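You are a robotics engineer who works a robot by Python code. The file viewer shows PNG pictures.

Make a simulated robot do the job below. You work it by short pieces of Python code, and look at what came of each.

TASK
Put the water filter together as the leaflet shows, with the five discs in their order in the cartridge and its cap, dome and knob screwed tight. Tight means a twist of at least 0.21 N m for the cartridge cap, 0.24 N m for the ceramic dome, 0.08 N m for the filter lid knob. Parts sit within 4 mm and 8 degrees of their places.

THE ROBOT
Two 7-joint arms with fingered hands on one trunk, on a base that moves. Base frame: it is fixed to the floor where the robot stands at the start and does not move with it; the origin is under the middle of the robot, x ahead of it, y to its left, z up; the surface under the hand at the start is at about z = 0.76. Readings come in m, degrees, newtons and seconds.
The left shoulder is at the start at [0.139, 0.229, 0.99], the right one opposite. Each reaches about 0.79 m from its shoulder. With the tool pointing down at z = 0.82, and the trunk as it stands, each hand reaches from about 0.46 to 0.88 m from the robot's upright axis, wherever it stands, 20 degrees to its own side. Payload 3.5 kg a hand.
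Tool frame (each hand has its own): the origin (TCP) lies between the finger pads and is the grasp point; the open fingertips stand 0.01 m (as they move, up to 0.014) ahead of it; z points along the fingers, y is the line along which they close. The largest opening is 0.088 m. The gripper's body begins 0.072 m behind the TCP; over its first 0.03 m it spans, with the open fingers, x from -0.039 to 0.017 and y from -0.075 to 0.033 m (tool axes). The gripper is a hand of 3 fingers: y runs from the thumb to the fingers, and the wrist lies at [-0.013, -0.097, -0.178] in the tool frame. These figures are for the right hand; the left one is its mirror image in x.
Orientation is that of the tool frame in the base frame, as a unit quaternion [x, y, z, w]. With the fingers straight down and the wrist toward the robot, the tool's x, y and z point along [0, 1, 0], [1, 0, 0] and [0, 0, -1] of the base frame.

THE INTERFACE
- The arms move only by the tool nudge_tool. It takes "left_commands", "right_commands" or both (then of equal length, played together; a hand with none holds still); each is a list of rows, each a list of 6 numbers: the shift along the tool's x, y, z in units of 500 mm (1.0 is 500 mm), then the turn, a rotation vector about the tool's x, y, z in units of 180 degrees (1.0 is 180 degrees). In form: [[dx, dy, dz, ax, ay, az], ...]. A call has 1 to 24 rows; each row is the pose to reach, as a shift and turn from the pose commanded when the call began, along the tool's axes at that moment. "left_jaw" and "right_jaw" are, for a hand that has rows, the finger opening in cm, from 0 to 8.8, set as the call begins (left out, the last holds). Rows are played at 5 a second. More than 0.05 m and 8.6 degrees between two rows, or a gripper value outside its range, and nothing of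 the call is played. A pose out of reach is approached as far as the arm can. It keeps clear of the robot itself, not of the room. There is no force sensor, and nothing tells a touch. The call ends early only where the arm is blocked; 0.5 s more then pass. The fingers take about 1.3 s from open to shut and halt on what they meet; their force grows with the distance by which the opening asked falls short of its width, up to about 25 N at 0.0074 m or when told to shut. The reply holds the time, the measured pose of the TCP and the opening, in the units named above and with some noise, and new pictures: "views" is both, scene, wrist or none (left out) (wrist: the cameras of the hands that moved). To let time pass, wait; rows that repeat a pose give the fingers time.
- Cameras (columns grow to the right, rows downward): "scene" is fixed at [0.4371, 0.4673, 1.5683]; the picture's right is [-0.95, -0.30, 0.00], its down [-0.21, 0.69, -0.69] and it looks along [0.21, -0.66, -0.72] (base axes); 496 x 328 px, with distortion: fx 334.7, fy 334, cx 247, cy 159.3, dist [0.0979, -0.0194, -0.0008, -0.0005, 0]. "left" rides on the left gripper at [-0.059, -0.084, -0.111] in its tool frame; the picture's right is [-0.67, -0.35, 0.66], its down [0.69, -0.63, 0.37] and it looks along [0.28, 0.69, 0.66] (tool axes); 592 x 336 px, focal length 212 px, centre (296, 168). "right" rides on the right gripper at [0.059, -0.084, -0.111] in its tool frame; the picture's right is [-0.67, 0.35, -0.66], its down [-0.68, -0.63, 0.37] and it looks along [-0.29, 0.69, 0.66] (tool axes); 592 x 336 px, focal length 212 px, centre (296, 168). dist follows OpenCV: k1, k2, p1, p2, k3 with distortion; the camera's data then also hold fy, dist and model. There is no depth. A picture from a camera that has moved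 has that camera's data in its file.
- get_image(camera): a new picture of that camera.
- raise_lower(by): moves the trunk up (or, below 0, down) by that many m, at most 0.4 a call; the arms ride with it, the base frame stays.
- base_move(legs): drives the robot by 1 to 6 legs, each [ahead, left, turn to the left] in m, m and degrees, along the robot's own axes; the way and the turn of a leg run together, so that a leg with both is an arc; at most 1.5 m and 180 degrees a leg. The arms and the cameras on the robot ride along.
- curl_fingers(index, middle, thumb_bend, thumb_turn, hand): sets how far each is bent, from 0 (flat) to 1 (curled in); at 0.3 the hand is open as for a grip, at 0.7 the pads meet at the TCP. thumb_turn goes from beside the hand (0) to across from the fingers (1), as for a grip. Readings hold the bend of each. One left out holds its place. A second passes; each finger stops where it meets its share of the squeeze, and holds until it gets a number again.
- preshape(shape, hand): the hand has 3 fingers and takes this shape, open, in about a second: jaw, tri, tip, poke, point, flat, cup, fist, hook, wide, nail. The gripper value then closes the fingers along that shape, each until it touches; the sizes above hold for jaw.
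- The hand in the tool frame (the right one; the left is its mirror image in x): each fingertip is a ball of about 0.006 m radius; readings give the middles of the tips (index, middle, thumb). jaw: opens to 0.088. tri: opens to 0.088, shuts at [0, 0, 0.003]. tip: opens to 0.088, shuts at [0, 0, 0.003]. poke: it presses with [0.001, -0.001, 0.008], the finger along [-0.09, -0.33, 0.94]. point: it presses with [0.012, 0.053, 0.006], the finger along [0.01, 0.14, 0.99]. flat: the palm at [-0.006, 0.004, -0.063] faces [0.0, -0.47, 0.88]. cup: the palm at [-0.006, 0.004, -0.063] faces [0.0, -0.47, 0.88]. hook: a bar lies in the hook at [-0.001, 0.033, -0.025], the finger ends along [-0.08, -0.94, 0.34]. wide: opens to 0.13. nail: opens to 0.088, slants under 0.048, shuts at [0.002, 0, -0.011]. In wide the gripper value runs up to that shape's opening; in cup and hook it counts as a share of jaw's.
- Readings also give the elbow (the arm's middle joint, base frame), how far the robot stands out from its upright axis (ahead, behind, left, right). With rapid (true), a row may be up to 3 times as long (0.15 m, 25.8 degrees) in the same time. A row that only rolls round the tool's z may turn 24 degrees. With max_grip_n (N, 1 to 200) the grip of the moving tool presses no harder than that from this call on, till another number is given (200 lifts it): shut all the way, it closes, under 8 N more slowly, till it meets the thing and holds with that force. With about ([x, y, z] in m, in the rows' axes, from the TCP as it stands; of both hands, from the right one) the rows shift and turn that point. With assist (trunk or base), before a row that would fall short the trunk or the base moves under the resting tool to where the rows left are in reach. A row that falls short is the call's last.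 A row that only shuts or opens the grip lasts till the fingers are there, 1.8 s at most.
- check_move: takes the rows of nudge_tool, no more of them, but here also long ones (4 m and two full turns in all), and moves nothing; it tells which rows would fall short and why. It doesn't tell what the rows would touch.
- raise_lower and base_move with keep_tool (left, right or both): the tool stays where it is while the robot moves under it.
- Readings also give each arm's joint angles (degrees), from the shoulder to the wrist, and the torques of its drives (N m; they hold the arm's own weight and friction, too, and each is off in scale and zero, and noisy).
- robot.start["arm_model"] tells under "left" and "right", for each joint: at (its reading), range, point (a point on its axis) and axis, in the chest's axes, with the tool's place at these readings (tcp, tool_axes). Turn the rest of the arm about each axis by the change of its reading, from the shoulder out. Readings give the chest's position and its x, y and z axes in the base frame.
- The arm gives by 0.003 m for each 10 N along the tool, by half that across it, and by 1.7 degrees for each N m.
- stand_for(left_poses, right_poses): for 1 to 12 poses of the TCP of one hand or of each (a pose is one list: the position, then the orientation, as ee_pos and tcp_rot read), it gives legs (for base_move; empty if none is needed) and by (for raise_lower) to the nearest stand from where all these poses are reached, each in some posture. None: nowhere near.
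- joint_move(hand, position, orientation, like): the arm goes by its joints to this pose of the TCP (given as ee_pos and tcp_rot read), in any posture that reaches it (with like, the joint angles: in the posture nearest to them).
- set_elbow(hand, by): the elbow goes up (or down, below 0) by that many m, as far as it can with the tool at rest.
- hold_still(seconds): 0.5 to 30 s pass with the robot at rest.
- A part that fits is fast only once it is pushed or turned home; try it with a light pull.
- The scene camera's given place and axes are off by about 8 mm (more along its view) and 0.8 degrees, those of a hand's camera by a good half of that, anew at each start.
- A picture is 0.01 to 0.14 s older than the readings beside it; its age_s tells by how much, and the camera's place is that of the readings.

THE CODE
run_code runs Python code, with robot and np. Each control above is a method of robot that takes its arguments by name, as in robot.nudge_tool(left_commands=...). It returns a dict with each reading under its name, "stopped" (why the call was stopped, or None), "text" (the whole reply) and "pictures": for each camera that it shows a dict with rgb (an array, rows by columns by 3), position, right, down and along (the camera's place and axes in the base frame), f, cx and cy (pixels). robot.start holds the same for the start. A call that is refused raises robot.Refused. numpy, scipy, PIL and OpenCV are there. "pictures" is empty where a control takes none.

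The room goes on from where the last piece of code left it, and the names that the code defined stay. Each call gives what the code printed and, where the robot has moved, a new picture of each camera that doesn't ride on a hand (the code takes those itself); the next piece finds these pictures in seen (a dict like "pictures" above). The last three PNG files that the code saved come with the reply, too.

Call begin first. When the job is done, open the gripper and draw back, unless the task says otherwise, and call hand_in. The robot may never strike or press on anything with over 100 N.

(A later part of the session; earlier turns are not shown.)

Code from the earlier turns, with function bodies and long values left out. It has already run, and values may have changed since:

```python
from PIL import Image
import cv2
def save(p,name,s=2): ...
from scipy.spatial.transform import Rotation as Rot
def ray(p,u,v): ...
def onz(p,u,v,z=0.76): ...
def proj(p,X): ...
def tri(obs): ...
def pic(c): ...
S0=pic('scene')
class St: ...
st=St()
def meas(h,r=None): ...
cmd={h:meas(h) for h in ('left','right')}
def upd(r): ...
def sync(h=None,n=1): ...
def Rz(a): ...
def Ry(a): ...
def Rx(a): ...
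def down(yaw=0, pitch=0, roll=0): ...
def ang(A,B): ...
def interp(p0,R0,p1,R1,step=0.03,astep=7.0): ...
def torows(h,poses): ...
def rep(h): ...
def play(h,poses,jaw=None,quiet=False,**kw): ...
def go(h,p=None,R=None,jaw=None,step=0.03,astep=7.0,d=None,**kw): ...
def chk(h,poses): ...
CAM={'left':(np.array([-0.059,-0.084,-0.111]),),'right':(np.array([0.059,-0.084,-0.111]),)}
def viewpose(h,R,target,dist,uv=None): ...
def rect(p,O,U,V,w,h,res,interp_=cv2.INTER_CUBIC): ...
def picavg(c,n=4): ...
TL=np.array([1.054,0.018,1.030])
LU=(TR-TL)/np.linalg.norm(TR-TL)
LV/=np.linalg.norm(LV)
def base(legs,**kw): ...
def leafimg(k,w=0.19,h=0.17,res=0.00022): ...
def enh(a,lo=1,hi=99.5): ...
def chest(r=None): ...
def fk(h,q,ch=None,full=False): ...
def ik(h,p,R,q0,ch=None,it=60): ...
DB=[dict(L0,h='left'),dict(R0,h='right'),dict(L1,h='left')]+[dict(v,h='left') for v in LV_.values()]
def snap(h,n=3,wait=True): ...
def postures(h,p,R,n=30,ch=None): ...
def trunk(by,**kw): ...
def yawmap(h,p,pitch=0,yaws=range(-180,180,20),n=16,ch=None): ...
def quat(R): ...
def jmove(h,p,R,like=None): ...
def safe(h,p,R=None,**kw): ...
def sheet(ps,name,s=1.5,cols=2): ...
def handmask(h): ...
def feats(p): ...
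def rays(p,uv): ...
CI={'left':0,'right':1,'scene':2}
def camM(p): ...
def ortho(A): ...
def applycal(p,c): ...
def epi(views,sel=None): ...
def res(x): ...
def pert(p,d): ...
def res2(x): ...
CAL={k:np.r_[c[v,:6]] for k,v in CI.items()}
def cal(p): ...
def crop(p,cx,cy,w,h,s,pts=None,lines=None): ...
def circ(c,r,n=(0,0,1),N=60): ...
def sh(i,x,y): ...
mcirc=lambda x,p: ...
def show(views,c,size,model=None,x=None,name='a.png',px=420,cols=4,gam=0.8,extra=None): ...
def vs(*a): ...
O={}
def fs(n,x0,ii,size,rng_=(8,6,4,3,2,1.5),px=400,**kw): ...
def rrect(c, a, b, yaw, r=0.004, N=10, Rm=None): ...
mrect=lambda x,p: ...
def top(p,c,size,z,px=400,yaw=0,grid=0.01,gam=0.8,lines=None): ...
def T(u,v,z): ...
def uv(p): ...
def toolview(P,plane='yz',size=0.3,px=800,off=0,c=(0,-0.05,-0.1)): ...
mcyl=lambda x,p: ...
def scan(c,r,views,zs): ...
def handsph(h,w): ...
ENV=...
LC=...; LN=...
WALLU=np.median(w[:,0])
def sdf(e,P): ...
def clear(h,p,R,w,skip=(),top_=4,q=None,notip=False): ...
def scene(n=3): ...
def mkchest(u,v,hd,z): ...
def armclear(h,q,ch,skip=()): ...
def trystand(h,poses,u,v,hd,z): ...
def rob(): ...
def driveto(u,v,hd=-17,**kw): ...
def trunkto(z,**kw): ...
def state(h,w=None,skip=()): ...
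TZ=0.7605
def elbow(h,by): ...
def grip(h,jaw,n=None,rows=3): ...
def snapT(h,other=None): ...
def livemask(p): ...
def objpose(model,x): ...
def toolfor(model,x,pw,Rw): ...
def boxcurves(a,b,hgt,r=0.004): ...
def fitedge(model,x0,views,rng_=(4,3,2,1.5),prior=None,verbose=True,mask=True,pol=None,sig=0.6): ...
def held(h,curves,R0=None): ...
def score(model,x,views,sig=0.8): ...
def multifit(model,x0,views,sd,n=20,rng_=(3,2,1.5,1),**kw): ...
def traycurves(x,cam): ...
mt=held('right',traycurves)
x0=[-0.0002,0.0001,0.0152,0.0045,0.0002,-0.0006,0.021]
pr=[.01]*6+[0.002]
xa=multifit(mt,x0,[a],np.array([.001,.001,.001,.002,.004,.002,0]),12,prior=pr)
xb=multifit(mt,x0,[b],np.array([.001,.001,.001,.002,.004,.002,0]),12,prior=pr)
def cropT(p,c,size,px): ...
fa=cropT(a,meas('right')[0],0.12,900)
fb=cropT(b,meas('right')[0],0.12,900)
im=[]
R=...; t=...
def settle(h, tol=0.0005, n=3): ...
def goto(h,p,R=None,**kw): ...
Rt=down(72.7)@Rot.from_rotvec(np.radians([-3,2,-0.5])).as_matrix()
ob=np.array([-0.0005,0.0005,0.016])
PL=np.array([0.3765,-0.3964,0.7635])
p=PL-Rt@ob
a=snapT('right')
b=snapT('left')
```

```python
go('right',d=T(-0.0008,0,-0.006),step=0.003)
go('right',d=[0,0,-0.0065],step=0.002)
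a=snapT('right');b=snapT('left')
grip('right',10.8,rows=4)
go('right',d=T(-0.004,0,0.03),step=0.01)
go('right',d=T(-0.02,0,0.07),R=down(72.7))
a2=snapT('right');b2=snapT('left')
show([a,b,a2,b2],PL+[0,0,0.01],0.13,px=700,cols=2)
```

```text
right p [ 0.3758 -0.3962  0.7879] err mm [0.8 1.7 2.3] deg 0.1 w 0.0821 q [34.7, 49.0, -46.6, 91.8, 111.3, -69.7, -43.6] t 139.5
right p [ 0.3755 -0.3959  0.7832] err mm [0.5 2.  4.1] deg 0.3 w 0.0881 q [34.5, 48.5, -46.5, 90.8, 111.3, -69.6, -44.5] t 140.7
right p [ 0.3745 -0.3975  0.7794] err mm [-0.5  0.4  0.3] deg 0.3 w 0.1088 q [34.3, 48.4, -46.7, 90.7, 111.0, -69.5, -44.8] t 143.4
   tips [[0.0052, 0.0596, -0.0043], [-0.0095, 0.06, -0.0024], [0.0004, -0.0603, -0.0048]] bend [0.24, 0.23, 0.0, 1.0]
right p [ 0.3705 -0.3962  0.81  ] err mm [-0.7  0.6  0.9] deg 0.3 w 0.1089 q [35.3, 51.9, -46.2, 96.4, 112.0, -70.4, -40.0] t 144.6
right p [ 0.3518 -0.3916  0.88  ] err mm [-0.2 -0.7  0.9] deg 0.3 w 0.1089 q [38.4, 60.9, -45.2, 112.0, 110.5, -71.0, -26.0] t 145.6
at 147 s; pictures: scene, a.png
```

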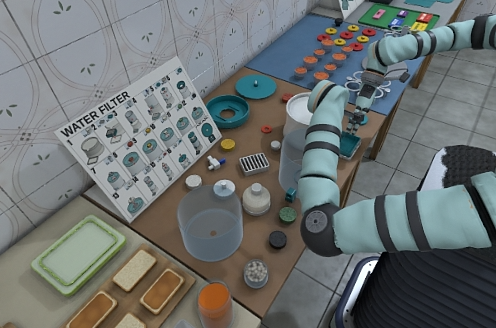

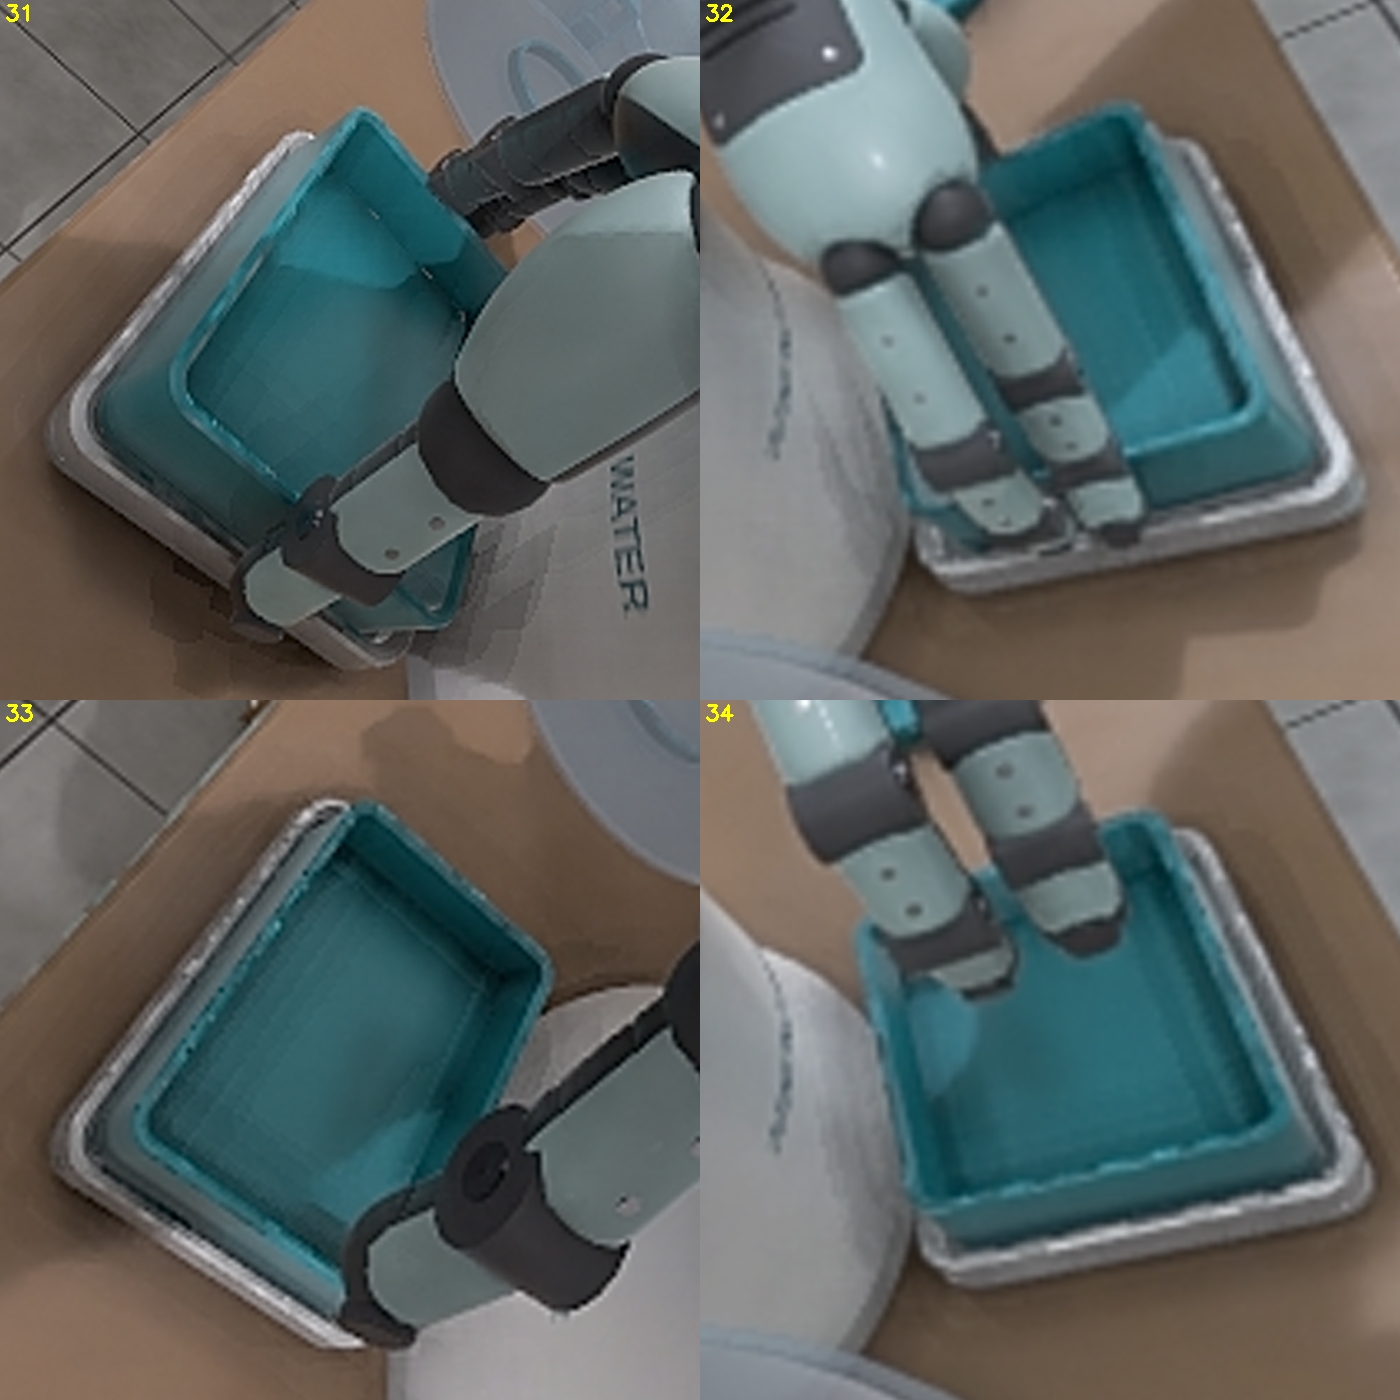

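```python
go('right',d=T(0,0,0.05))
safe('right',viewpose('right',down(35,-10),PL,0.27,(190,190)),down(35,-10)); state('right')
a3=snapT('right');b3=snapT('left')
Ls=[rrect([PL[0],PL[1],0],0.035,0.044,-17.3,0.006)]
Image.fromarray(np.vstack([np.hstack([top(p,PL,0.11,z,px=560,yaw=-17.3,grid=0,lines=Ls) for p in (a2,a3,b3)]) for z in (0.784,0.7695)])).save('a.png')
```

```text
right p [ 0.3515 -0.39    0.9302] err mm [-0.5  0.9  1.1] deg 0.2 w 0.1089 q [43.3, 64.9, -43.8, 116.1, 116.3, -73.8, -20.9] t 147.5
right p [ 0.4059 -0.4421  0.9017] err mm [0.7 0.1 0.8] deg 0.2 w 0.1089 q [47.7, 62.4, -49.5, 109.3, 92.0, -72.8, 20.1] t 149.0
clear [(9, 'stand', 'tip'), (92, 'lower', 'finger'), (117, 'cart', 'tip'), (121, 'table', 'tip')] arm (207, 'stand') elbow [ 0.2861 -0.5694  1.1094] chest z 1.1972
at 150 s; pictures: scene, a.png
```

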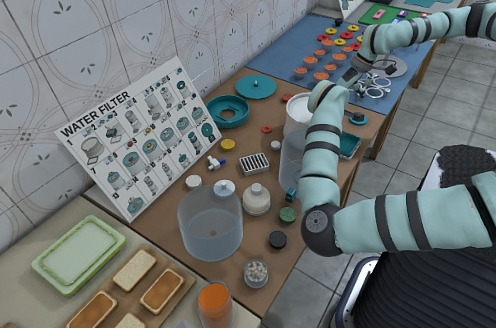

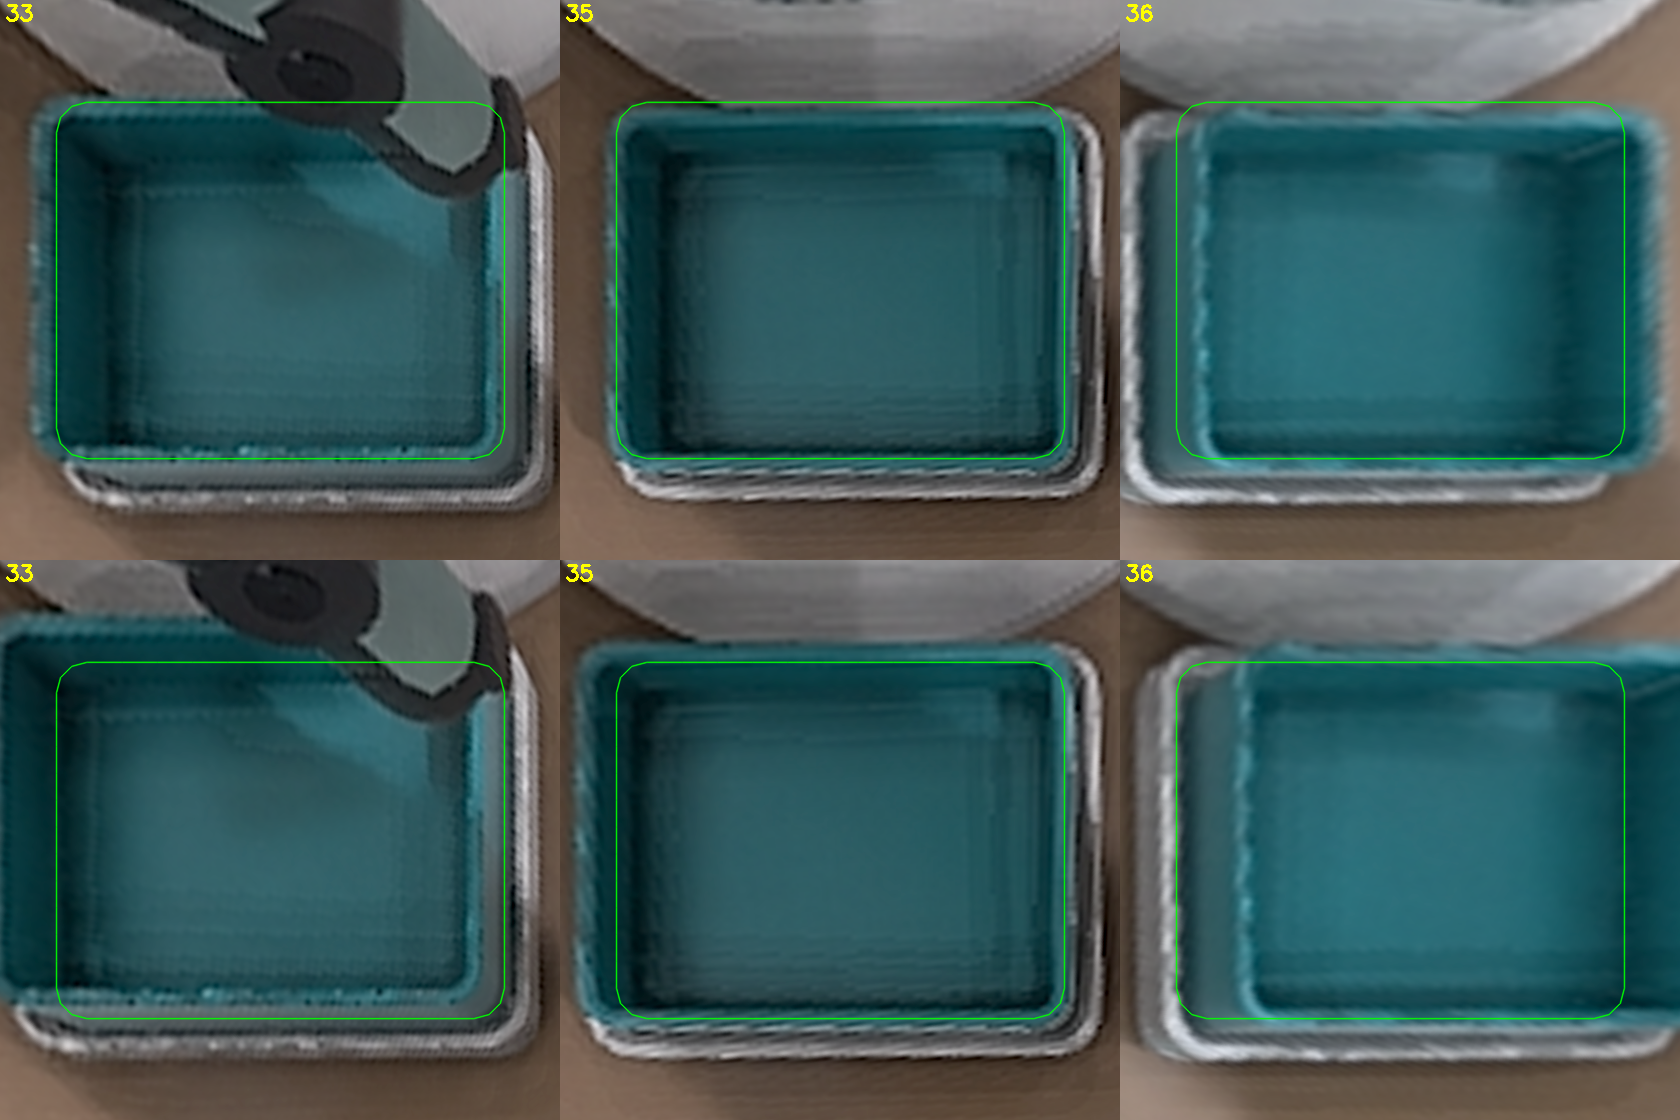

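```python
def pathclear(h,p,R,w=None,skip=(),notip=False):
    w=st.r[h+'_grip_width'] if w is None else w
    return min(clear(h,a,B,w,skip,1,notip=notip)[0] for a,B in interp(cmd[h][0],cmd[h][1],np.array(p,float),R,0.015,5))
def safe(h,p,R=None,minc=8,skip=(),notip=False,**kw):
    R=cmd[h][1] if R is None else R
    w=max(st.r[h+'_grip_width'],kw.get('jaw',0)/100)
    c_=pathclear(h,p,R,w,skip,notip)
    if c_[0]<minc: print('TOO CLOSE',c_); return False
    t=chk(h,[(p,R)])
    if not t.startswith('every row'):
        print('NOT REACH',np.array(p),t.split('\n')[0][:260]); return False
    return go(h,p,R,**kw)
go('right',d=[0,0,0.15]); upd(robot.preshape(shape='jaw',hand='right')); grip('right',0)
safe('right',T(0.5,-0.42,1.15),down(20))
safe('left',T(0.53,-0.05,1.12))
driveto(0.12,0.0)
tgt=T(0.92,0.10,0.88)
CV=[]
for y,pi,ro,dd in [(-30,30,0,0.38),(-30,0,30,0.45),(-30,10,-30,0.45),(-60,20,-20,0.42),(-10,-15,0,0.48),(-30,45,0,0.40),(-50,25,25,0.4),(0,15,-35,0.45)]:
    R=down(y,pi,ro); p=viewpose('left',R,tgt,dd,(410,150))
    if safe('left',p,R,minc=40): CV.append(snapT('left'))
safe('left',T(0.55,0.33,1.2),down(-50))
for y,pi,ro,dd in [(0,30,0,0.40),(0,0,-30,0.47),(0,10,30,0.47),(25,20,20,0.44),(-15,-15,0,0.5),(0,45,0,0.42),(20,25,-25,0.42),(-20,15,35,0.47)]:
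    R=down(y,pi,ro); p=viewpose('right',R,T(0.92,0.03,0.88),dd,(182,150))
    if safe('right',p,R,minc=40): CV.append(snapT('right'))
sheet(CV,'a.png',0.75,4)
```

```text
right p [ 0.406  -0.4409  1.0509] err mm [0.8 1.3 0. ] deg 0.1 w 0.1089 q [65.5, 71.1, -46.5, 113.3, 114.8, -86.3, 28.6] t 151.5
right p [ 0.4062 -0.4423  1.0506] err mm [ 1.  -0.1 -0.3] deg 0.1 w 0.0 q [65.5, 71.2, -46.5, 113.4, 114.9, -86.3, 28.6] t 156.5
   tips [[0.0076, -0.0022, 0.0023], [-0.0091, 0.0024, 0.0029], [-0.0015, 0.0, 0.0007]] bend [0.71, 0.71, 0.7, 1.0]
right p [ 0.3537 -0.5459  1.1505] err mm [-1.7  1.9  0.5] deg 0.1 w 0.0 q [55.5, 99.2, -31.9, 114.0, 129.9, -74.1, 18.6] t 158.8
left p [ 0.4909 -0.2036  1.1215] err mm [-1.3 -0.8  1.5] deg 0.2 w 0.0001 q [65.5, 51.6, -35.3, 114.3, 102.4, -76.2, 28.1] t 161.2
None [0.1143, -0.0379, -17.0] [0.499, 0.249, 0.485, 0.595]
robot [  0.12   -0.003 -17.   ]
left p [0.7895 0.016  1.0171] err mm [-0.5  0.5 -0.8] deg 0.3 w 0.0001 q [38.6, 48.6, -21.7, 99.7, 46.1, -54.9, 43.0] t 166.6
left p [ 0.7703 -0.1408  1.1767] err mm [ 0.4  0.8 -0.8] deg 0.3 w 0.0001 q [91.5, 20.3, -37.9, 60.2, 65.7, -120.2, 55.2] t 169.3
NOT REACH [0.8832 0.1148 1.0387] left hand would fall short: row 1 (row 1: the arm is stretched; short by 0.008 m and 1.0 degrees; the last pose is in reach with the trunk moved by -0.05 m; with assist the robot looks for a place from which the rows are in reach)
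NOT REACH [0.981  0.0793 1.0266] left hand would fall short: row 1 (row 1: the arm is stretched; short by 0.141 m and 27.0 degrees; no clear posture reaches the last pose from here; it does with the base 0.2 m ahead and 0.0 to the left and the trunk moved by -0.15; with assist the robot looks
NOT REACH [ 0.8632 -0.0476  1.2133] left hand would fall short: row 1 (row 1: the arm is stretched; short by 0.059 m and 17.0 degrees; no clear posture reaches the last pose from here; it does with the base 0.1 m ahead and 0.0 to the left; it does with the tool turned by [-5.0, -30.0, 0.0] degre
left p [0.7498 0.0418 0.9686] err mm [0.3 0.2 1.2] deg 0.2 w 0.0001 q [19.8, 48.1, -20.6, 106.7, 8.5, -29.6, 57.0] t 172.4
left p [ 0.7718 -0.0148  1.0669] err mm [ 0.5 -0.8  0. ] deg 0.2 w 0.0001 q [55.6, 59.5, -41.4, 106.7, 46.4, -62.1, 44.8] t 174.4
left p [0.7341 0.0781 1.0035] err mm [-0.8 -0.4  0.5] deg 0.3 w 0.0001 q [25.2, 64.6, -18.8, 110.4, 55.1, -49.4, 82.2] t 177.1
left p [0.6227 0.1561 1.1987] err mm [ 0.2  1.3 -1.3] deg 0.2 w 0.0001 q [51.1, 98.3, -17.2, 110.8, 134.7, -87.3, 27.8] t 179.8
right p [ 0.6743 -0.3457  1.0253] err mm [1.2 0.5 0.6] deg 0.3 w 0.0 q [53.1, 46.9, -42.1, 101.8, 37.5, -59.0, 64.9] t 182.8
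right p [ 0.7392 -0.1917  1.1927] err mm [-0.6  0.7  1.6] deg 0.1 w 0.0 q [108.2, 4.8, -49.6, 35.0, 69.1, -106.6, 51.9] t 186.2
right p [ 0.7069 -0.4857  1.049 ] err mm [-1.   0.   0.8] deg 0.1 w 0.0 q [68.4, 38.4, -13.9, 40.1, 104.2, -79.2, 7.2] t 189.4
NOT REACH [ 0.7908 -0.5014  1.0348] right hand would fall short: row 1 (row 1: the arm is stretched; short by 0.072 m and 22.0 degrees; no clear posture reaches the last pose from here; it does with the base 0.1 m ahead and 0.0 to the left and the trunk moved by -0.15; with assist the robot look
NOT REACH [ 0.7854 -0.3343  1.2307] right hand would fall short: row 1 (row 1: the arm is stretched; short by 0.116 m and 19.0 degrees; no clear posture reaches the last pose from here; it does with the base 0.2 m ahead and 0.0 to the left; with assist the robot looks for a place from which the 
right p [ 0.6242 -0.3487  0.9708] err mm [ 0.3 -0.2  1.6] deg 0.3 w 0.0 q [20.5, 22.1, -15.0, 109.0, 17.4, -40.6, 29.4] t 192.4
right p [ 0.6718 -0.3109  1.0753] err mm [-0.2  0.   0.8] deg 0.2 w 0.0 q [49.7, 23.7, -21.0, 104.9, 39.6, -85.1, 28.2] t 194.5
right p [ 0.6204 -0.422   1.0121] err mm [-1.1 -0.5  1.7] deg 0.3 w 0.0 q [33.0, 25.6, 5.6, 98.4, 68.3, -79.0, 44.4] t 197.3
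at 198 s; pictures: scene, a.png
```

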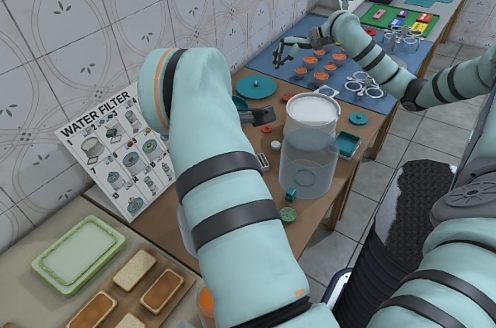

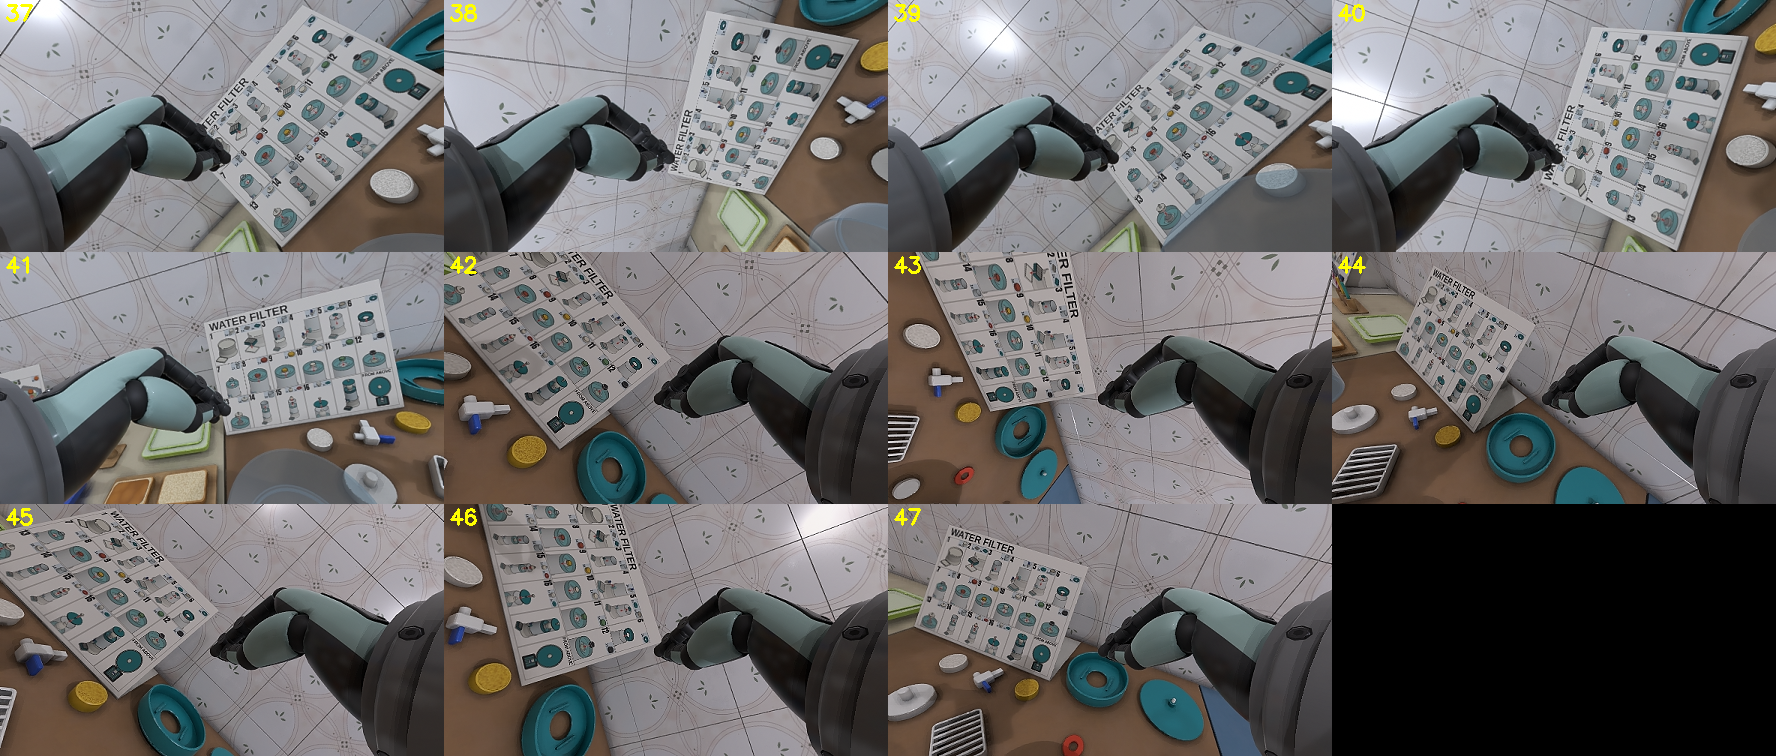

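```python
from scipy.sparse import lil_matrix
RAW=[p for p in DB[:20]]+[DB[p['id']] for p in CV]+[DB[i] for i in (22,23,28,36)]+[S0]
def planetracks(views,Og,U,Vv,w,h,res,N,half=12,srch=6,maxc=150):
    Is=[];Ms=[]
    for p in views:
        q=cal(p); g=cv2.cvtColor(q['rgb'],cv2.COLOR_RGB2GRAY)
        m=handmask(p['h']) if p['h']!='scene' else np.full(g.shape,255,np.uint8)
        m[:2]=0;m[-2:]=0;m[:,:2]=0;m[:,-2:]=0
        nx,ny=int(w/res),int(h/res); a_,b_=np.meshgrid((np.arange(nx)+.5)*res,(np.arange(ny)+.5)*res)
        X=Og+a_.reshape(-1,1)*U+b_.reshape(-1,1)*Vv; uvs=proj(q,X).astype(np.float32).reshape(ny,nx,2)
        front=((X-q['position'])@q['along']>0.05).reshape(ny,nx)
        J=np.abs(np.gradient(uvs[...,0],axis=0)*np.gradient(uvs[...,1],axis=1)-np.gradient(uvs[...,0],axis=1)*np.gradient(uvs[...,1],axis=0))
        Is.append(cv2.remap(g.astype(np.float32),uvs[...,0],uvs[...,1],cv2.INTER_CUBIC)); Ms.append((cv2.remap(m,uvs[...,0],uvs[...,1],cv2.INTER_NEAREST)>0)*front*(J>0.06)*J)
    A=np.array([np.where(m>0,(i-cv2.GaussianBlur(i,(0,0),8)),np.nan) for i,m in zip(Is,Ms)])
    ref=np.nan_to_num(np.nanmedian(A,0)).astype(np.float32); cnt=(~np.isnan(A)).sum(0)
    cs=cv2.goodFeaturesToTrack(ref,maxc,0.02,half*1.3,mask=(cnt>=5).astype(np.uint8),blockSize=9)[:,0].astype(int)
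    obs=[];pts=[]; b_=half+srch
    for x,y in cs:
        if x<b_ or y<b_ or x>=ref.shape[1]-b_ or y>=ref.shape[0]-b_: continue
        tpl=cv2.GaussianBlur(ref,(0,0),0.8)[y-half:y+half+1,x-half:x+half+1]; oo=[]
        for k,(i,m) in enumerate(zip(Is,Ms)):
            if m[y-b_:y+b_+1,x-b_:x+b_+1].min()<=0: continue
            r=cv2.matchTemplate(np.nan_to_num(A[k][y-b_:y+b_+1,x-b_:x+b_+1]).astype(np.float32),tpl,cv2.TM_CCOEFF_NORMED)
            j,i_=np.unravel_index(r.argmax(),r.shape)
            if r.max()<0.8 or min(j,i_)==0 or max(j,i_)==2*srch: continue
            n_=r[j-1:j+2,i_-1:i_+2]; gx=np.array([n_[1,2]-n_[1,0],n_[2,1]-n_[0,1]])/2; hxy=(n_[2,2]+n_[0,0]-n_[0,2]-n_[2,0])/4
            Hh=np.array([[n_[1,2]+n_[1,0]-2*n_[1,1],hxy],[hxy,n_[2,1]+n_[0,1]-2*n_[1,1]]]); dd=-np.linalg.solve(Hh,gx)
            if np.abs(dd).max()>1: continue
            X=Og+(x+i_-srch+dd[0]+.5)*res*U+(y+j-srch+dd[1]+.5)*res*Vv; oo.append((k,*proj(cal(views[k]),X)[0]))
        if len(oo)>=4: obs+=[(len(pts),*o) for o in oo]; pts.append(Og+(x+.5)*res*U+(y+.5)*res*Vv)
    return np.array(pts),np.array(obs),ref
U_=LU-LN*(LU@LN);U_/=np.linalg.norm(U_);V_=np.cross(U_,LN);V_*=np.sign(V_@LV)
p1,o1,ref1=planetracks(RAW,TL-LN*((TL-LC)@LN),U_,V_,0.41,0.3,0.0008,LN,maxc=120)
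p2,o2,ref2=planetracks(RAW,T(WALLU,0.9,1.5),T(0,-1,0),np.array([0,0,-1.]),1.8,0.75,0.0016,T(-1,0,0),maxc=200)
print(len(p1),len(o1),len(p2),len(o2))
PT=np.vstack([p1,p2]); o2=o2.copy(); o2[:,0]+=len(p1); OB=np.vstack([o1,o2]); oi=OB[:,0].astype(int); ov=OB[:,1].astype(int); NV=len(RAW)
def res3(x):
    c_=x[:18].reshape(3,6); d_=x[18:18+NV*6].reshape(NV,6); X=x[18+NV*6:].reshape(-1,3); e=np.zeros((len(OB),2))
    for k,p in enumerate(RAW):
        m=ov==k
        if m.any(): e[m]=proj(pert(applycal(p,c_[CI[p['h']]]),d_[k]),X[oi[m]])-OB[m,2:]
    e=e.ravel()/0.15; e=np.sign(e)*np.sqrt(2*np.log1p(e*e/2))
    return np.r_[e,(c_/[.006,.006,.006,.01,.01,.01]).ravel(),(d_/[.0005,.0005,.0005,.001,.001,.001]).ravel()]
x0=np.r_[np.array([CAL[k] for k in CI]).ravel(),np.zeros(NV*6),PT.ravel()]
def jac3(x):
    f0=res3(x); Jm=np.zeros((len(f0),len(x))); eps=1e-7; n2=2*len(OB); ov2=np.repeat(ov,2); oi2=np.repeat(oi,2); rows=np.arange(n2)
    for j in range(18): y=x.copy();y[j]+=eps;Jm[:,j]=(res3(y)-f0)/eps
    for j in range(6):
        y=x.copy();y[18+j:18+NV*6:6]+=eps; df=(res3(y)-f0)/eps; Jm[rows,18+ov2*6+j]=df[:n2]; ii=np.arange(NV)*6+j; Jm[n2+18+ii,18+ii]=df[n2+18+ii]
    for j in range(3):
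        y=x.copy();y[18+NV*6+j::3]+=eps; df=(res3(y)-f0)/eps; Jm[rows,18+NV*6+oi2*3+j]=df[:n2]
    return f0,Jm
x=x0.copy()
for it in range(14):
    f0,Jm=jac3(x); Hs=Jm.T@Jm; x=x-0.7*np.linalg.solve(Hs+1e2*np.eye(len(x)),Jm.T@f0)
print(np.median(np.abs(f0[:2*len(OB)]))*0.15, f0@f0)
cN=x[:18].reshape(3,6); dN=x[18:18+NV*6].reshape(NV,6); sd=np.sqrt(np.diag(np.linalg.inv(Hs+1e2*np.eye(len(x)))))[:18].reshape(3,6)
print(np.c_[cN[:,:3]*1000,np.degrees(cN[:,3:])]);print(np.c_[sd[:,:3]*1000,np.degrees(sd[:,3:])])
for h in ('left','right'): print(h,CAM[h][1]@cN[CI[h],:3]*1000,CAM[h][1]@CAL[h][:3]*1000)
print(np.round(np.c_[np.bincount(ov,minlength=NV),dN[:,:3]*1000,np.degrees(dN[:,3:])],2))
```

```text
101 1950 39 228
0.02520561642210404 492.5204538686955
[[ 5.8982 -2.9464  1.3084 -0.0813 -0.0779 -0.5516]
 [-3.7673  6.6564 -1.0147 -0.1494 -0.0827  0.4719]
 [-7.3736  3.4677 13.2784 -0.2872 -0.0944  0.9876]]
[[0.251  0.2595 0.2737 0.0253 0.0246 0.0244]
 [0.2598 0.2925 0.2894 0.0274 0.0266 0.0259]
 [1.0164 0.9993 0.7841 0.0714 0.077  0.0695]]
left [-5.5975  0.6896  3.6581] [-5.5313  0.7     3.8274]
right [-1.745  -6.2052  4.2399] [-1.6631 -6.2894  4.8913]
[[ 95.    -0.32  -0.06   0.59  -0.06  -0.04   0.03]
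 [ 61.     0.17   0.1   -0.21  -0.02  -0.01  -0.  ]
 [ 76.     0.92   0.09   0.02  -0.06   0.04   0.02]
 [ 37.    -0.41  -0.08  -0.37   0.12  -0.    -0.1 ]
 [ 42.     1.44   0.51   0.26   0.03  -0.05  -0.04]
 [ 48.     0.    -0.14  -0.64  -0.05   0.04   0.07]
 [ 37.     0.18  -0.02   0.03   0.01   0.02  -0.02]
 [ 43.     0.14  -0.03   0.18  -0.03  -0.    -0.05]
 [ 43.     0.03   0.17  -0.58   0.03  -0.06  -0.03]
 [ 78.     0.     0.53   0.29   0.     0.     0.04]
 [ 73.     0.16  -0.3    0.29   0.    -0.03  -0.07]
 [ 75.    -0.54   0.37  -0.1    0.04   0.01  -0.03]
 [ 22.     0.36  -0.12   0.55   0.06  -0.06  -0.01]
 [ 38.    -0.99   0.26   0.13  -0.07   0.06  -0.01]
 [ 11.    -0.    -0.53   0.03  -0.04  -0.01  -0.07]
 [  2.     0.1    0.07   0.1    0.01  -0.02   0.01]
 [  6.    -0.35   0.47   0.17   0.03   0.01   0.03]
 [ 36.     0.07  -0.19  -0.44   0.05   0.04  -0.01]
 [ 96.    -0.76  -0.17   0.17  -0.03   0.01   0.06]
 [ 71.    -0.01   0.72  -0.26  -0.03   0.     0.06]
 [ 91.    -0.72   0.09  -0.21   0.02   0.01  -0.07]
 [ 93.    -0.36   0.6    0.42   0.04   0.05   0.02]
 [ 98.    -0.02  -0.85   0.36  -0.04  -0.07   0.04]
 [ 93.    -0.2   -0.32  -0.25  -0.03   0.01   0.06]
 [106.     1.04  -0.64   0.25  -0.06   0.04   0.08]
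 [ 94.    -0.17  -0.42  -0.19  -0.02  -0.02  -0.05]
 [ 88.     0.39   0.4   -0.5    0.    -0.01   0.02]
 [105.     0.18   0.54  -0.05   0.09  -0.    -0.01]
 [105.     0.58  -0.78  -0.26   0.01  -0.03  -0.02]
 [102.    -1.06   0.73   0.48   0.01  -0.     0.  ]
 [108.    -0.13  -1.44  -0.04  -0.02   0.06   0.02]
 [  4.     0.02  -0.17  -0.48  -0.     0.03  -0.02]
 [  4.    -0.26   0.2    0.12   0.03  -0.02   0.02]
 [  2.     0.13   0.14   0.06  -0.01  -0.     0.03]
 [  2.     0.37   0.35   0.18   0.02  -0.01   0.07]
 [ 93.     0.06  -0.03  -0.08   0.01  -0.01  -0.01]]
at 198 s; pictures: none, as the robot has not moved
```

```python
CAL={k:cN[v].copy() for k,v in CI.items()}
def recal(p):
    q=cal(DB[p['id']])
    for k in ('T','tips','mask','id'):
        if k in p: q[k]=p[k]
    return q
V=[dict(pert(cal(p),dN[k]),id=k) for k,p in enumerate(RAW[:20])]
a2,a3,b3=[recal(p) for p in (a2,a3,b3)]
def rimcurves(x,cam): return [rrect([0,0,0],x[6],x[7],0,0.006),rrect([0,0,0],x[6]-0.0022,x[7]-0.0022,0,0.004)]
mw=held(None,rimcurves,Rz(-17.3))
xw=multifit(mw,[0.3755,-0.396,0.790,0,0,0,0.0345,0.0445],[a2,a3,b3],np.array([.001,.001,.002,.001,.001,.001,0,0]),8,prior=[.01]*6+[.001,.001]); print(np.degrees(xw[3:6]*10))
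xs=fitedge(mcirc,O['basetop'],[b3],(2,1.5,1),prior=[.01,.01,1e-5,1e-5]); print(O['basetop'],fitedge(mcirc,O['basetop'],vs(1,14,19,12),(2,1.5,1)))
xp=fitedge(mrect,O['plate'],[a2,a3,b3],(1.5,1),prior=[.01,.01,.01,.0005,.0005,.01])
show([a2,a3,b3],PL+[0,0,0.015],0.12,mw,xw,px=600,extra=mrect(xp,0))
```

```text
0.0397 [ 0.3737 -0.3965  0.789  -0.0007  0.0029 -0.0005  0.0344  0.0437]
0.0395 [ 0.3737 -0.3966  0.7891 -0.0008  0.0022 -0.0006  0.0344  0.0435]
0.0394 [ 0.3736 -0.3966  0.7889 -0.0011  0.0017 -0.0001  0.0343  0.0436]
0.0384 [ 0.3747 -0.3966  0.7895  0.0004  0.0016 -0.0002  0.0332  0.044 ]
[-0.4266  1.6602 -0.2996]
fit [ 0.497  -0.4361  0.8726  0.0871] [(40, 0.15)]
fit [ 0.5003 -0.435   0.8725  0.0873] [(45, 0.12), (60, 0.13), (51, 0.13), (38, 0.13)]
[ 0.5001 -0.4352  0.8726  0.0871] [ 0.5003 -0.435   0.8725  0.0873]
fit [ 0.3762 -0.3962  0.768   0.0398  0.0505 -0.0174] [(39, 0.22), (48, 0.28), (56, 0.24)]
at 198 s; pictures: a.png
```

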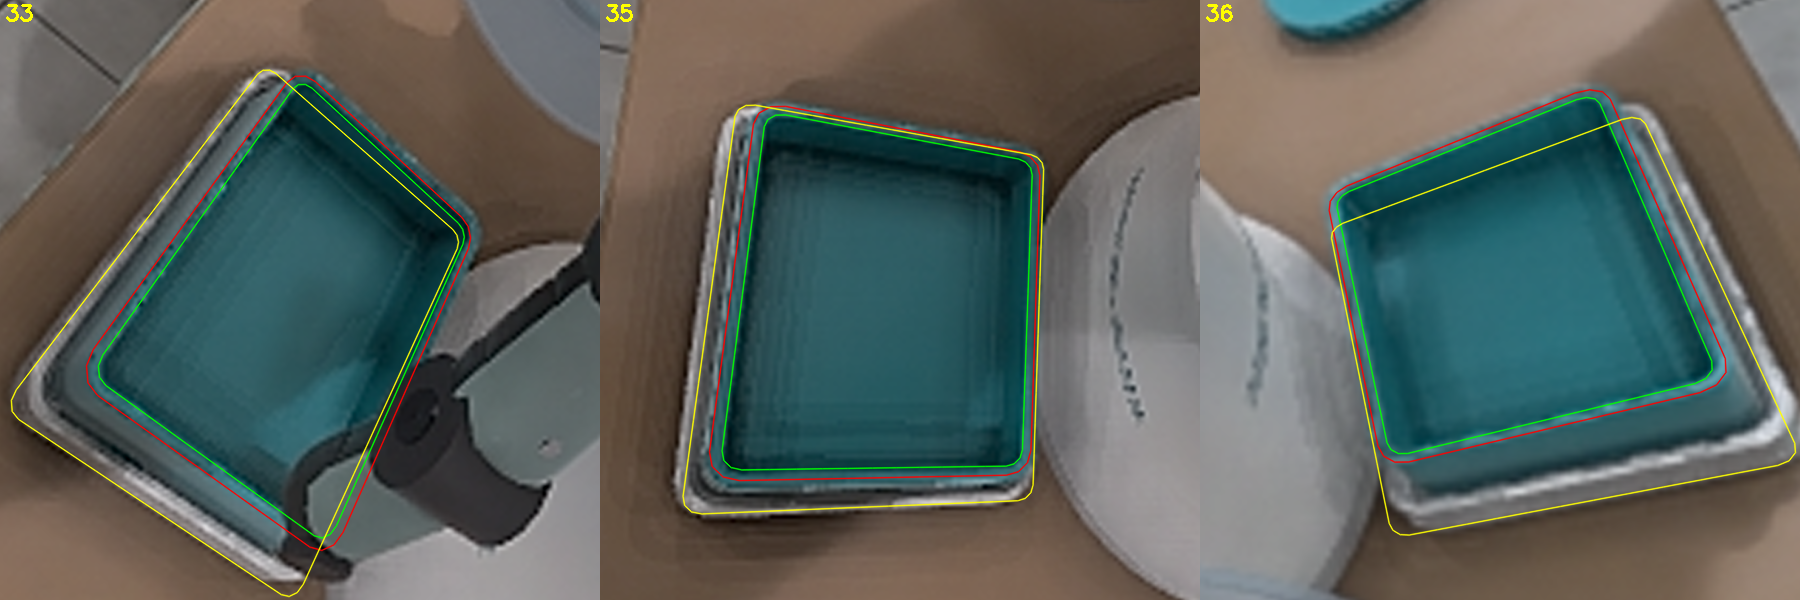

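```python
safe('right',T(0.50,-0.45,1.15),down(20))
pg=np.array([0.6403,-0.2316,0.778])
print(clear('left',pg,down(-145.4),0.105)); print(clear('left',[0.3737,-0.3965,0.795],down(-107.4),0.105))
for stn in [(0.12,-0.1,-17,1.1),(0.12,-0.2,-17,1.1),(0.14,-0.2,-17,1.12),(0.14,-0.25,-17,1.1),(0.12,-0.15,-30,1.12),(0.12,-0.25,-17,1.05)]:
    trystand('left',[(pg+[0,0,0.2],down(-100)),(pg+[0,0,0.17],down(-145.4)),(pg,down(-145.4))],*stn)
for stn in [(0.12,-0.2,-17,1.12),(0.12,-0.25,-17,1.19),(0.08,-0.25,-17,1.19)]:
    trystand('left',[([0.3737,-0.3965,0.97],down(-107.4)),([0.3737,-0.3965,0.795],down(-107.4))],*stn)
```

```text
right p [ 0.3465 -0.5769  1.1493] err mm [-0.1 -0.4 -0.7] deg 0.4 w 0.0 q [13.4, 75.0, 33.2, 104.1, 139.6, -121.3, 23.3] t 201.3
[(8, 'table', 'tip'), (31, 'lower', 'finger'), (57, 'dome', 'cam'), (64, 'upper', 'cam')]
[(15, 'stand', 'palm'), (25, 'table', 'tip'), (26, 'lower', 'wrist'), (107, 'cart', 'finger')]
(0.12, -0.1, -17, 1.1)  | ok  [ 81  43 -41  85 123 -96  -1] (128, 'upper') | ok  [  88   31  -45   57  151 -128  -36] (133, 'upper') | ok  [  74   20  -40   45  127 -116  -59] (57, 'upper')
(0.12, -0.2, -17, 1.1)  | ok  [  75   55  -37   86  132 -100   -9] (146, 'upper') | ok  [  83   44  -45   61  160 -134  -38] (146, 'upper') | ok  [  68   31  -37   51  133 -124  -60] (63, 'lower')
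(0.14, -0.2, -17, 1.12)  | ok  [ 70  56 -37  90 130 -96 -10] (153, 'upper') | ok  [  78   44  -45   67  156 -130  -40] (148, 'upper') | ok  [  64   32  -39   54  131 -120  -62] (69, 'upper')
(0.14, -0.25, -17, 1.1)  | ok  [  70   63  -34   90  137 -100  -13] (156, 'upper') | ok  [  79   52  -44   69  164 -135  -39] (147, 'upper') | ok  [  62   39  -36   59  137 -127  -58] (57, 'lower')
(0.12, -0.15, -30, 1.12)  | ok  [ 60  69 -31  99 129 -89  -6] (152, 'upper') | ok  [  69   58  -39   78  154 -122  -37] (133, 'upper') | ok  [  54   44  -35   67  132 -113  -57] (48, 'upper')
(0.12, -0.25, -17, 1.05)  | ok  [  80   65  -33   87  143 -107   -7] (129, 'upper') | NO(0.028) [  87   58  -45   70  164 -131  -39] (124, 'upper') | ok  [  71   47  -42   65  146 -125  -54] (51, 'upper')
(0.12, -0.2, -17, 1.12)  | ok  [ 78  30 -50 118 104 -92  34] (101, 'lower') | ok  [ 53  24 -58 110  79 -81  13] (-9, 'lower')
(0.12, -0.25, -17, 1.19)  | ok  [ 61  36 -53 118  99 -84  18] (141, 'lower') | ok  [ 41  28 -58 102  79 -71  -6] (24, 'lower')
(0.08, -0.25, -17, 1.19)  | ok  [ 63  35 -51 109 102 -83  10] (150, 'lower') | ok  [ 44  26 -56  93  84 -71 -13] (28, 'lower')
at 201 s; pictures: scene
```

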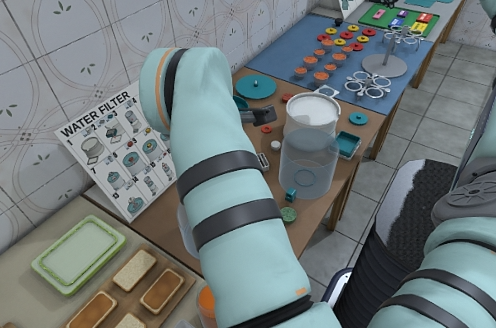

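```python
ENV['stand']=('cyl',[0.4975,-0.4358],0.089,TZ,0.873)
pb=onz(cal(S0),384,65,0.76); print('pole',uv(pb)); ENV['pole']=('cyl',pb[:2],0.11,TZ,0.98)
def patharm(h,p,R,skip=()):
    q=np.array(st.r[h+'_joint angles'],float); ch=chest(); m=(999,'')
    off=meas(h)[0]-fk(h,q,ch)[0]
    for a,B in interp(cmd[h][0],cmd[h][1],np.array(p,float),R,0.04,12):
        q,e=ik(h,a-off,B,q,ch,15); m=min(m,armclear(h,q,ch,skip))
    return m
def safe(h,p,R=None,minc=8,mina=15,skip=(),notip=False,**kw):
    R=cmd[h][1] if R is None else R
    w=max(st.r[h+'_grip_width'],(kw.get('jaw') or 0)/100)
    c_=pathclear(h,p,R,w,skip,notip)
    if c_[0]<minc: print('TOO CLOSE',c_); return False
    c_=patharm(h,p,R,skip)
    if c_[0]<mina: print('ARM TOO CLOSE',c_); return False
    t=chk(h,[(p,R)])
    if not t.startswith('every row'):
        print('NOT REACH',np.array(p),t.split('\n')[0][:260]); return False
    return go(h,p,R,**kw)
safe('right',T(0.48,-0.30,1.22),down(20))
safe('left',T(0.62,0.2,1.13),down(-80))
driveto(0.135,-0.2); trunkto(1.12)
upd(robot.preshape(shape='wide',hand='left'))
safe('left',pg+[0,0,0.22],down(-110),jaw=10.2) and safe('left',pg+[0,0,0.16],down(-145.4)); state('left')
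a=snapT('left')
safe('left',pg+[0,0,0.07]); state('left')
b=snapT('left')
mg=held(None,boxcurves(0.0305,0.041,0.022,0.005),Rz(-55.4))
xg=fitedge(mg,[0.6403,-0.2316,TZ,0,0,0],[a,b,V[13],V[18],V[12]],(2,1.5,1),prior=[.01,.01,.01,1e-5,1e-5,.01])
show([a,b],pg,0.12,mg,xg,px=700)
```

```text
pole [ 0.5296 -0.8339  0.76  ]
right p [ 0.3702 -0.4273  1.2196] err mm [-1.1 -0.1 -0.4] deg 0.3 w 0.0 q [34.7, 93.1, 13.6, 121.1, 143.1, -102.5, 42.8] t 203.1
left p [0.6506 0.0099 1.131 ] err mm [-0.8 -0.1  1. ] deg 0.3 w 0.0001 q [66.2, 64.5, -31.0, 99.6, 127.7, -96.7, 13.9] t 204.9
None [0.0777, -0.2295, -17.1] [0.533, 0.257, 0.531, 0.601]
robot [  0.141  -0.196 -17.1  ]
None [0.0983, -0.2355, 1.1167] [[0.9398, -0.2901, -0.1808], [0.295, 0.9555, 0.0003], [0.1726, -0.0536, 0.9835]] [-0.196, 0.258]
left p [ 0.607  -0.1822  1.0565] err mm [-0.1  0.1  0.1] deg 0.0 w 0.0001 q [74.2, 74.8, -37.8, 106.1, 130.9, -87.9, 12.4] t 210.6
right p [ 0.3268 -0.6189  1.1482] err mm [-0.2  0.   0. ] deg 0.0 w 0.0 q [15.0, 98.2, 38.8, 122.9, 147.1, -99.7, 41.2] t 210.6
left p [ 0.6404 -0.231   0.9993] err mm [0.1 0.6 1.3] deg 0.5 w 0.1038 q [76.0, 55.2, -41.1, 82.8, 140.9, -102.9, -18.0] t 213.1
left p [ 0.6407 -0.2318  0.938 ] err mm [ 0.4 -0.2 -0. ] deg 0.6 w 0.1038 q [78.3, 43.9, -46.4, 64.5, 156.2, -128.6, -42.8] t 214.8
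clear [(45, 'lower', 'tip'), (114, 'stand', 'tip'), (135, 'dome', 'tip'), (160, 'upper', 'tip')] arm (149, 'upper') elbow [0.4943 0.1588 1.0743] chest z 1.1171
left p [ 0.6413 -0.2332  0.8479] err mm [ 1.  -1.6 -0.1] deg 0.2 w 0.1038 q [69.7, 38.3, -44.0, 60.8, 143.0, -122.6, -53.0] t 216.4
clear [(33, 'lower', 'finger'), (78, 'table', 'tip'), (94, 'stand', 'finger'), (96, 'dome', 'tip')] arm (106, 'upper') elbow [0.4854 0.1486 1.0235] chest z 1.1171
fit [ 0.6401 -0.2318  0.7602 -0.     -0.      0.0008] [(73, 0.58), (80, 0.32), (79, 0.24), (69, 0.26), (77, 0.29)]
at 217 s; pictures: scene, a.png
```

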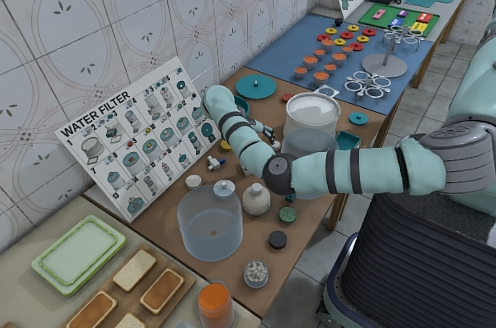

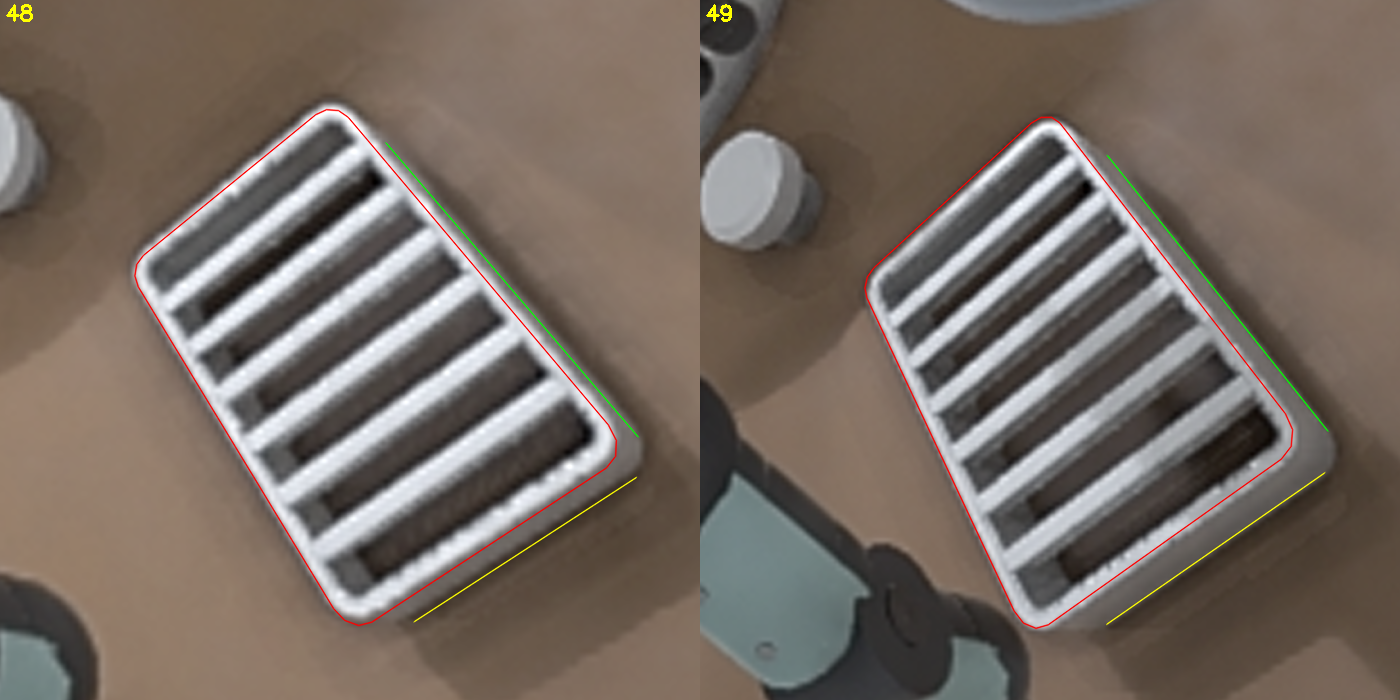

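```python
pg=np.array([0.6401,-0.2318,0.779])
go('left',pg+[0,0,0.02],down(-144.9),step=0.015); state('left')
goto('left',pg,step=0.007)
grip('left',6.5,12,rows=6)
b=snapT('left')
go('left',d=[0,0,0.03],step=0.006)
c_=snapT('left'); print(st.r['left_fingertips'])
mg=held('left',boxcurves(0.0305,0.041,0.022,0.005))
xg=multifit(mg,[0,0,0.0185,0,0,0],[c_],np.array([.001,.001,.001,.002,.004,.002]),8,prior=[.003]*3+[.01]*3); print(np.degrees(xg[3:]*10))
Image.fromarray(np.hstack([show([b],pg,0.11,mg,np.array([0,0,0.0185,0,0,0]),None,px=800),show([c_],pg+[0,0,0.03],0.11,mg,xg,None,px=800)])).save('a.png')
```

```text
left p [ 0.6393 -0.2332  0.7992] err mm [-0.8 -1.4  0.2] deg 0.3 w 0.1038 q [66.3, 34.5, -43.0, 55.6, 136.3, -119.2, -59.8] t 218.2
clear [(29, 'table', 'tip'), (31, 'lower', 'finger'), (71, 'upper', 'cam'), (73, 'dome', 'cam')] arm (81, 'upper') elbow [0.4787 0.1355 0.9965] chest z 1.1171
left p [ 0.641  -0.2335  0.7792] err mm [ 0.9 -1.7  0.2] deg 0.3 w 0.1038 q [65.5, 32.5, -42.7, 52.1, 133.6, -117.9, -63.4] t 219.3
settled [0.1 0.2 0.3]
left p [ 0.64   -0.232   0.7797] err mm [ 0.2 -1.4  1.5] deg 0.1 w 0.0758 q [65.3, 32.7, -42.6, 52.6, 133.5, -117.8, -63.2] t 224.1
   tips [[-0.005, 0.0422, 0.0031], [0.0093, 0.0424, 0.0033], [0.0007, -0.0486, 0.002]] bend [0.37, 0.37, 0.34, 0.98]
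left p [ 0.6405 -0.2325  0.8094] err mm [ 0.7 -1.9  1.2] deg 0.3 w 0.0758 q [66.7, 35.4, -42.9, 57.0, 137.4, -120.0, -58.2] t 226.1
[[-0.005, 0.0422, 0.0031], [0.0093, 0.0424, 0.0033], [0.0007, -0.0486, 0.002]]
0.0376 [-0.0028 -0.004   0.0168  0.007  -0.     -0.0019]
0.0375 [-0.0028 -0.004   0.0168  0.007  -0.0001 -0.002 ]
0.0368 [-0.002  -0.0014  0.0205 -0.0002 -0.0008 -0.0002]
0.0298 [ 0.004  -0.0042  0.0149  0.0063  0.0054 -0.0023]
[ 4.0225 -0.007  -1.1167]
at 227 s; pictures: scene, a.png
```

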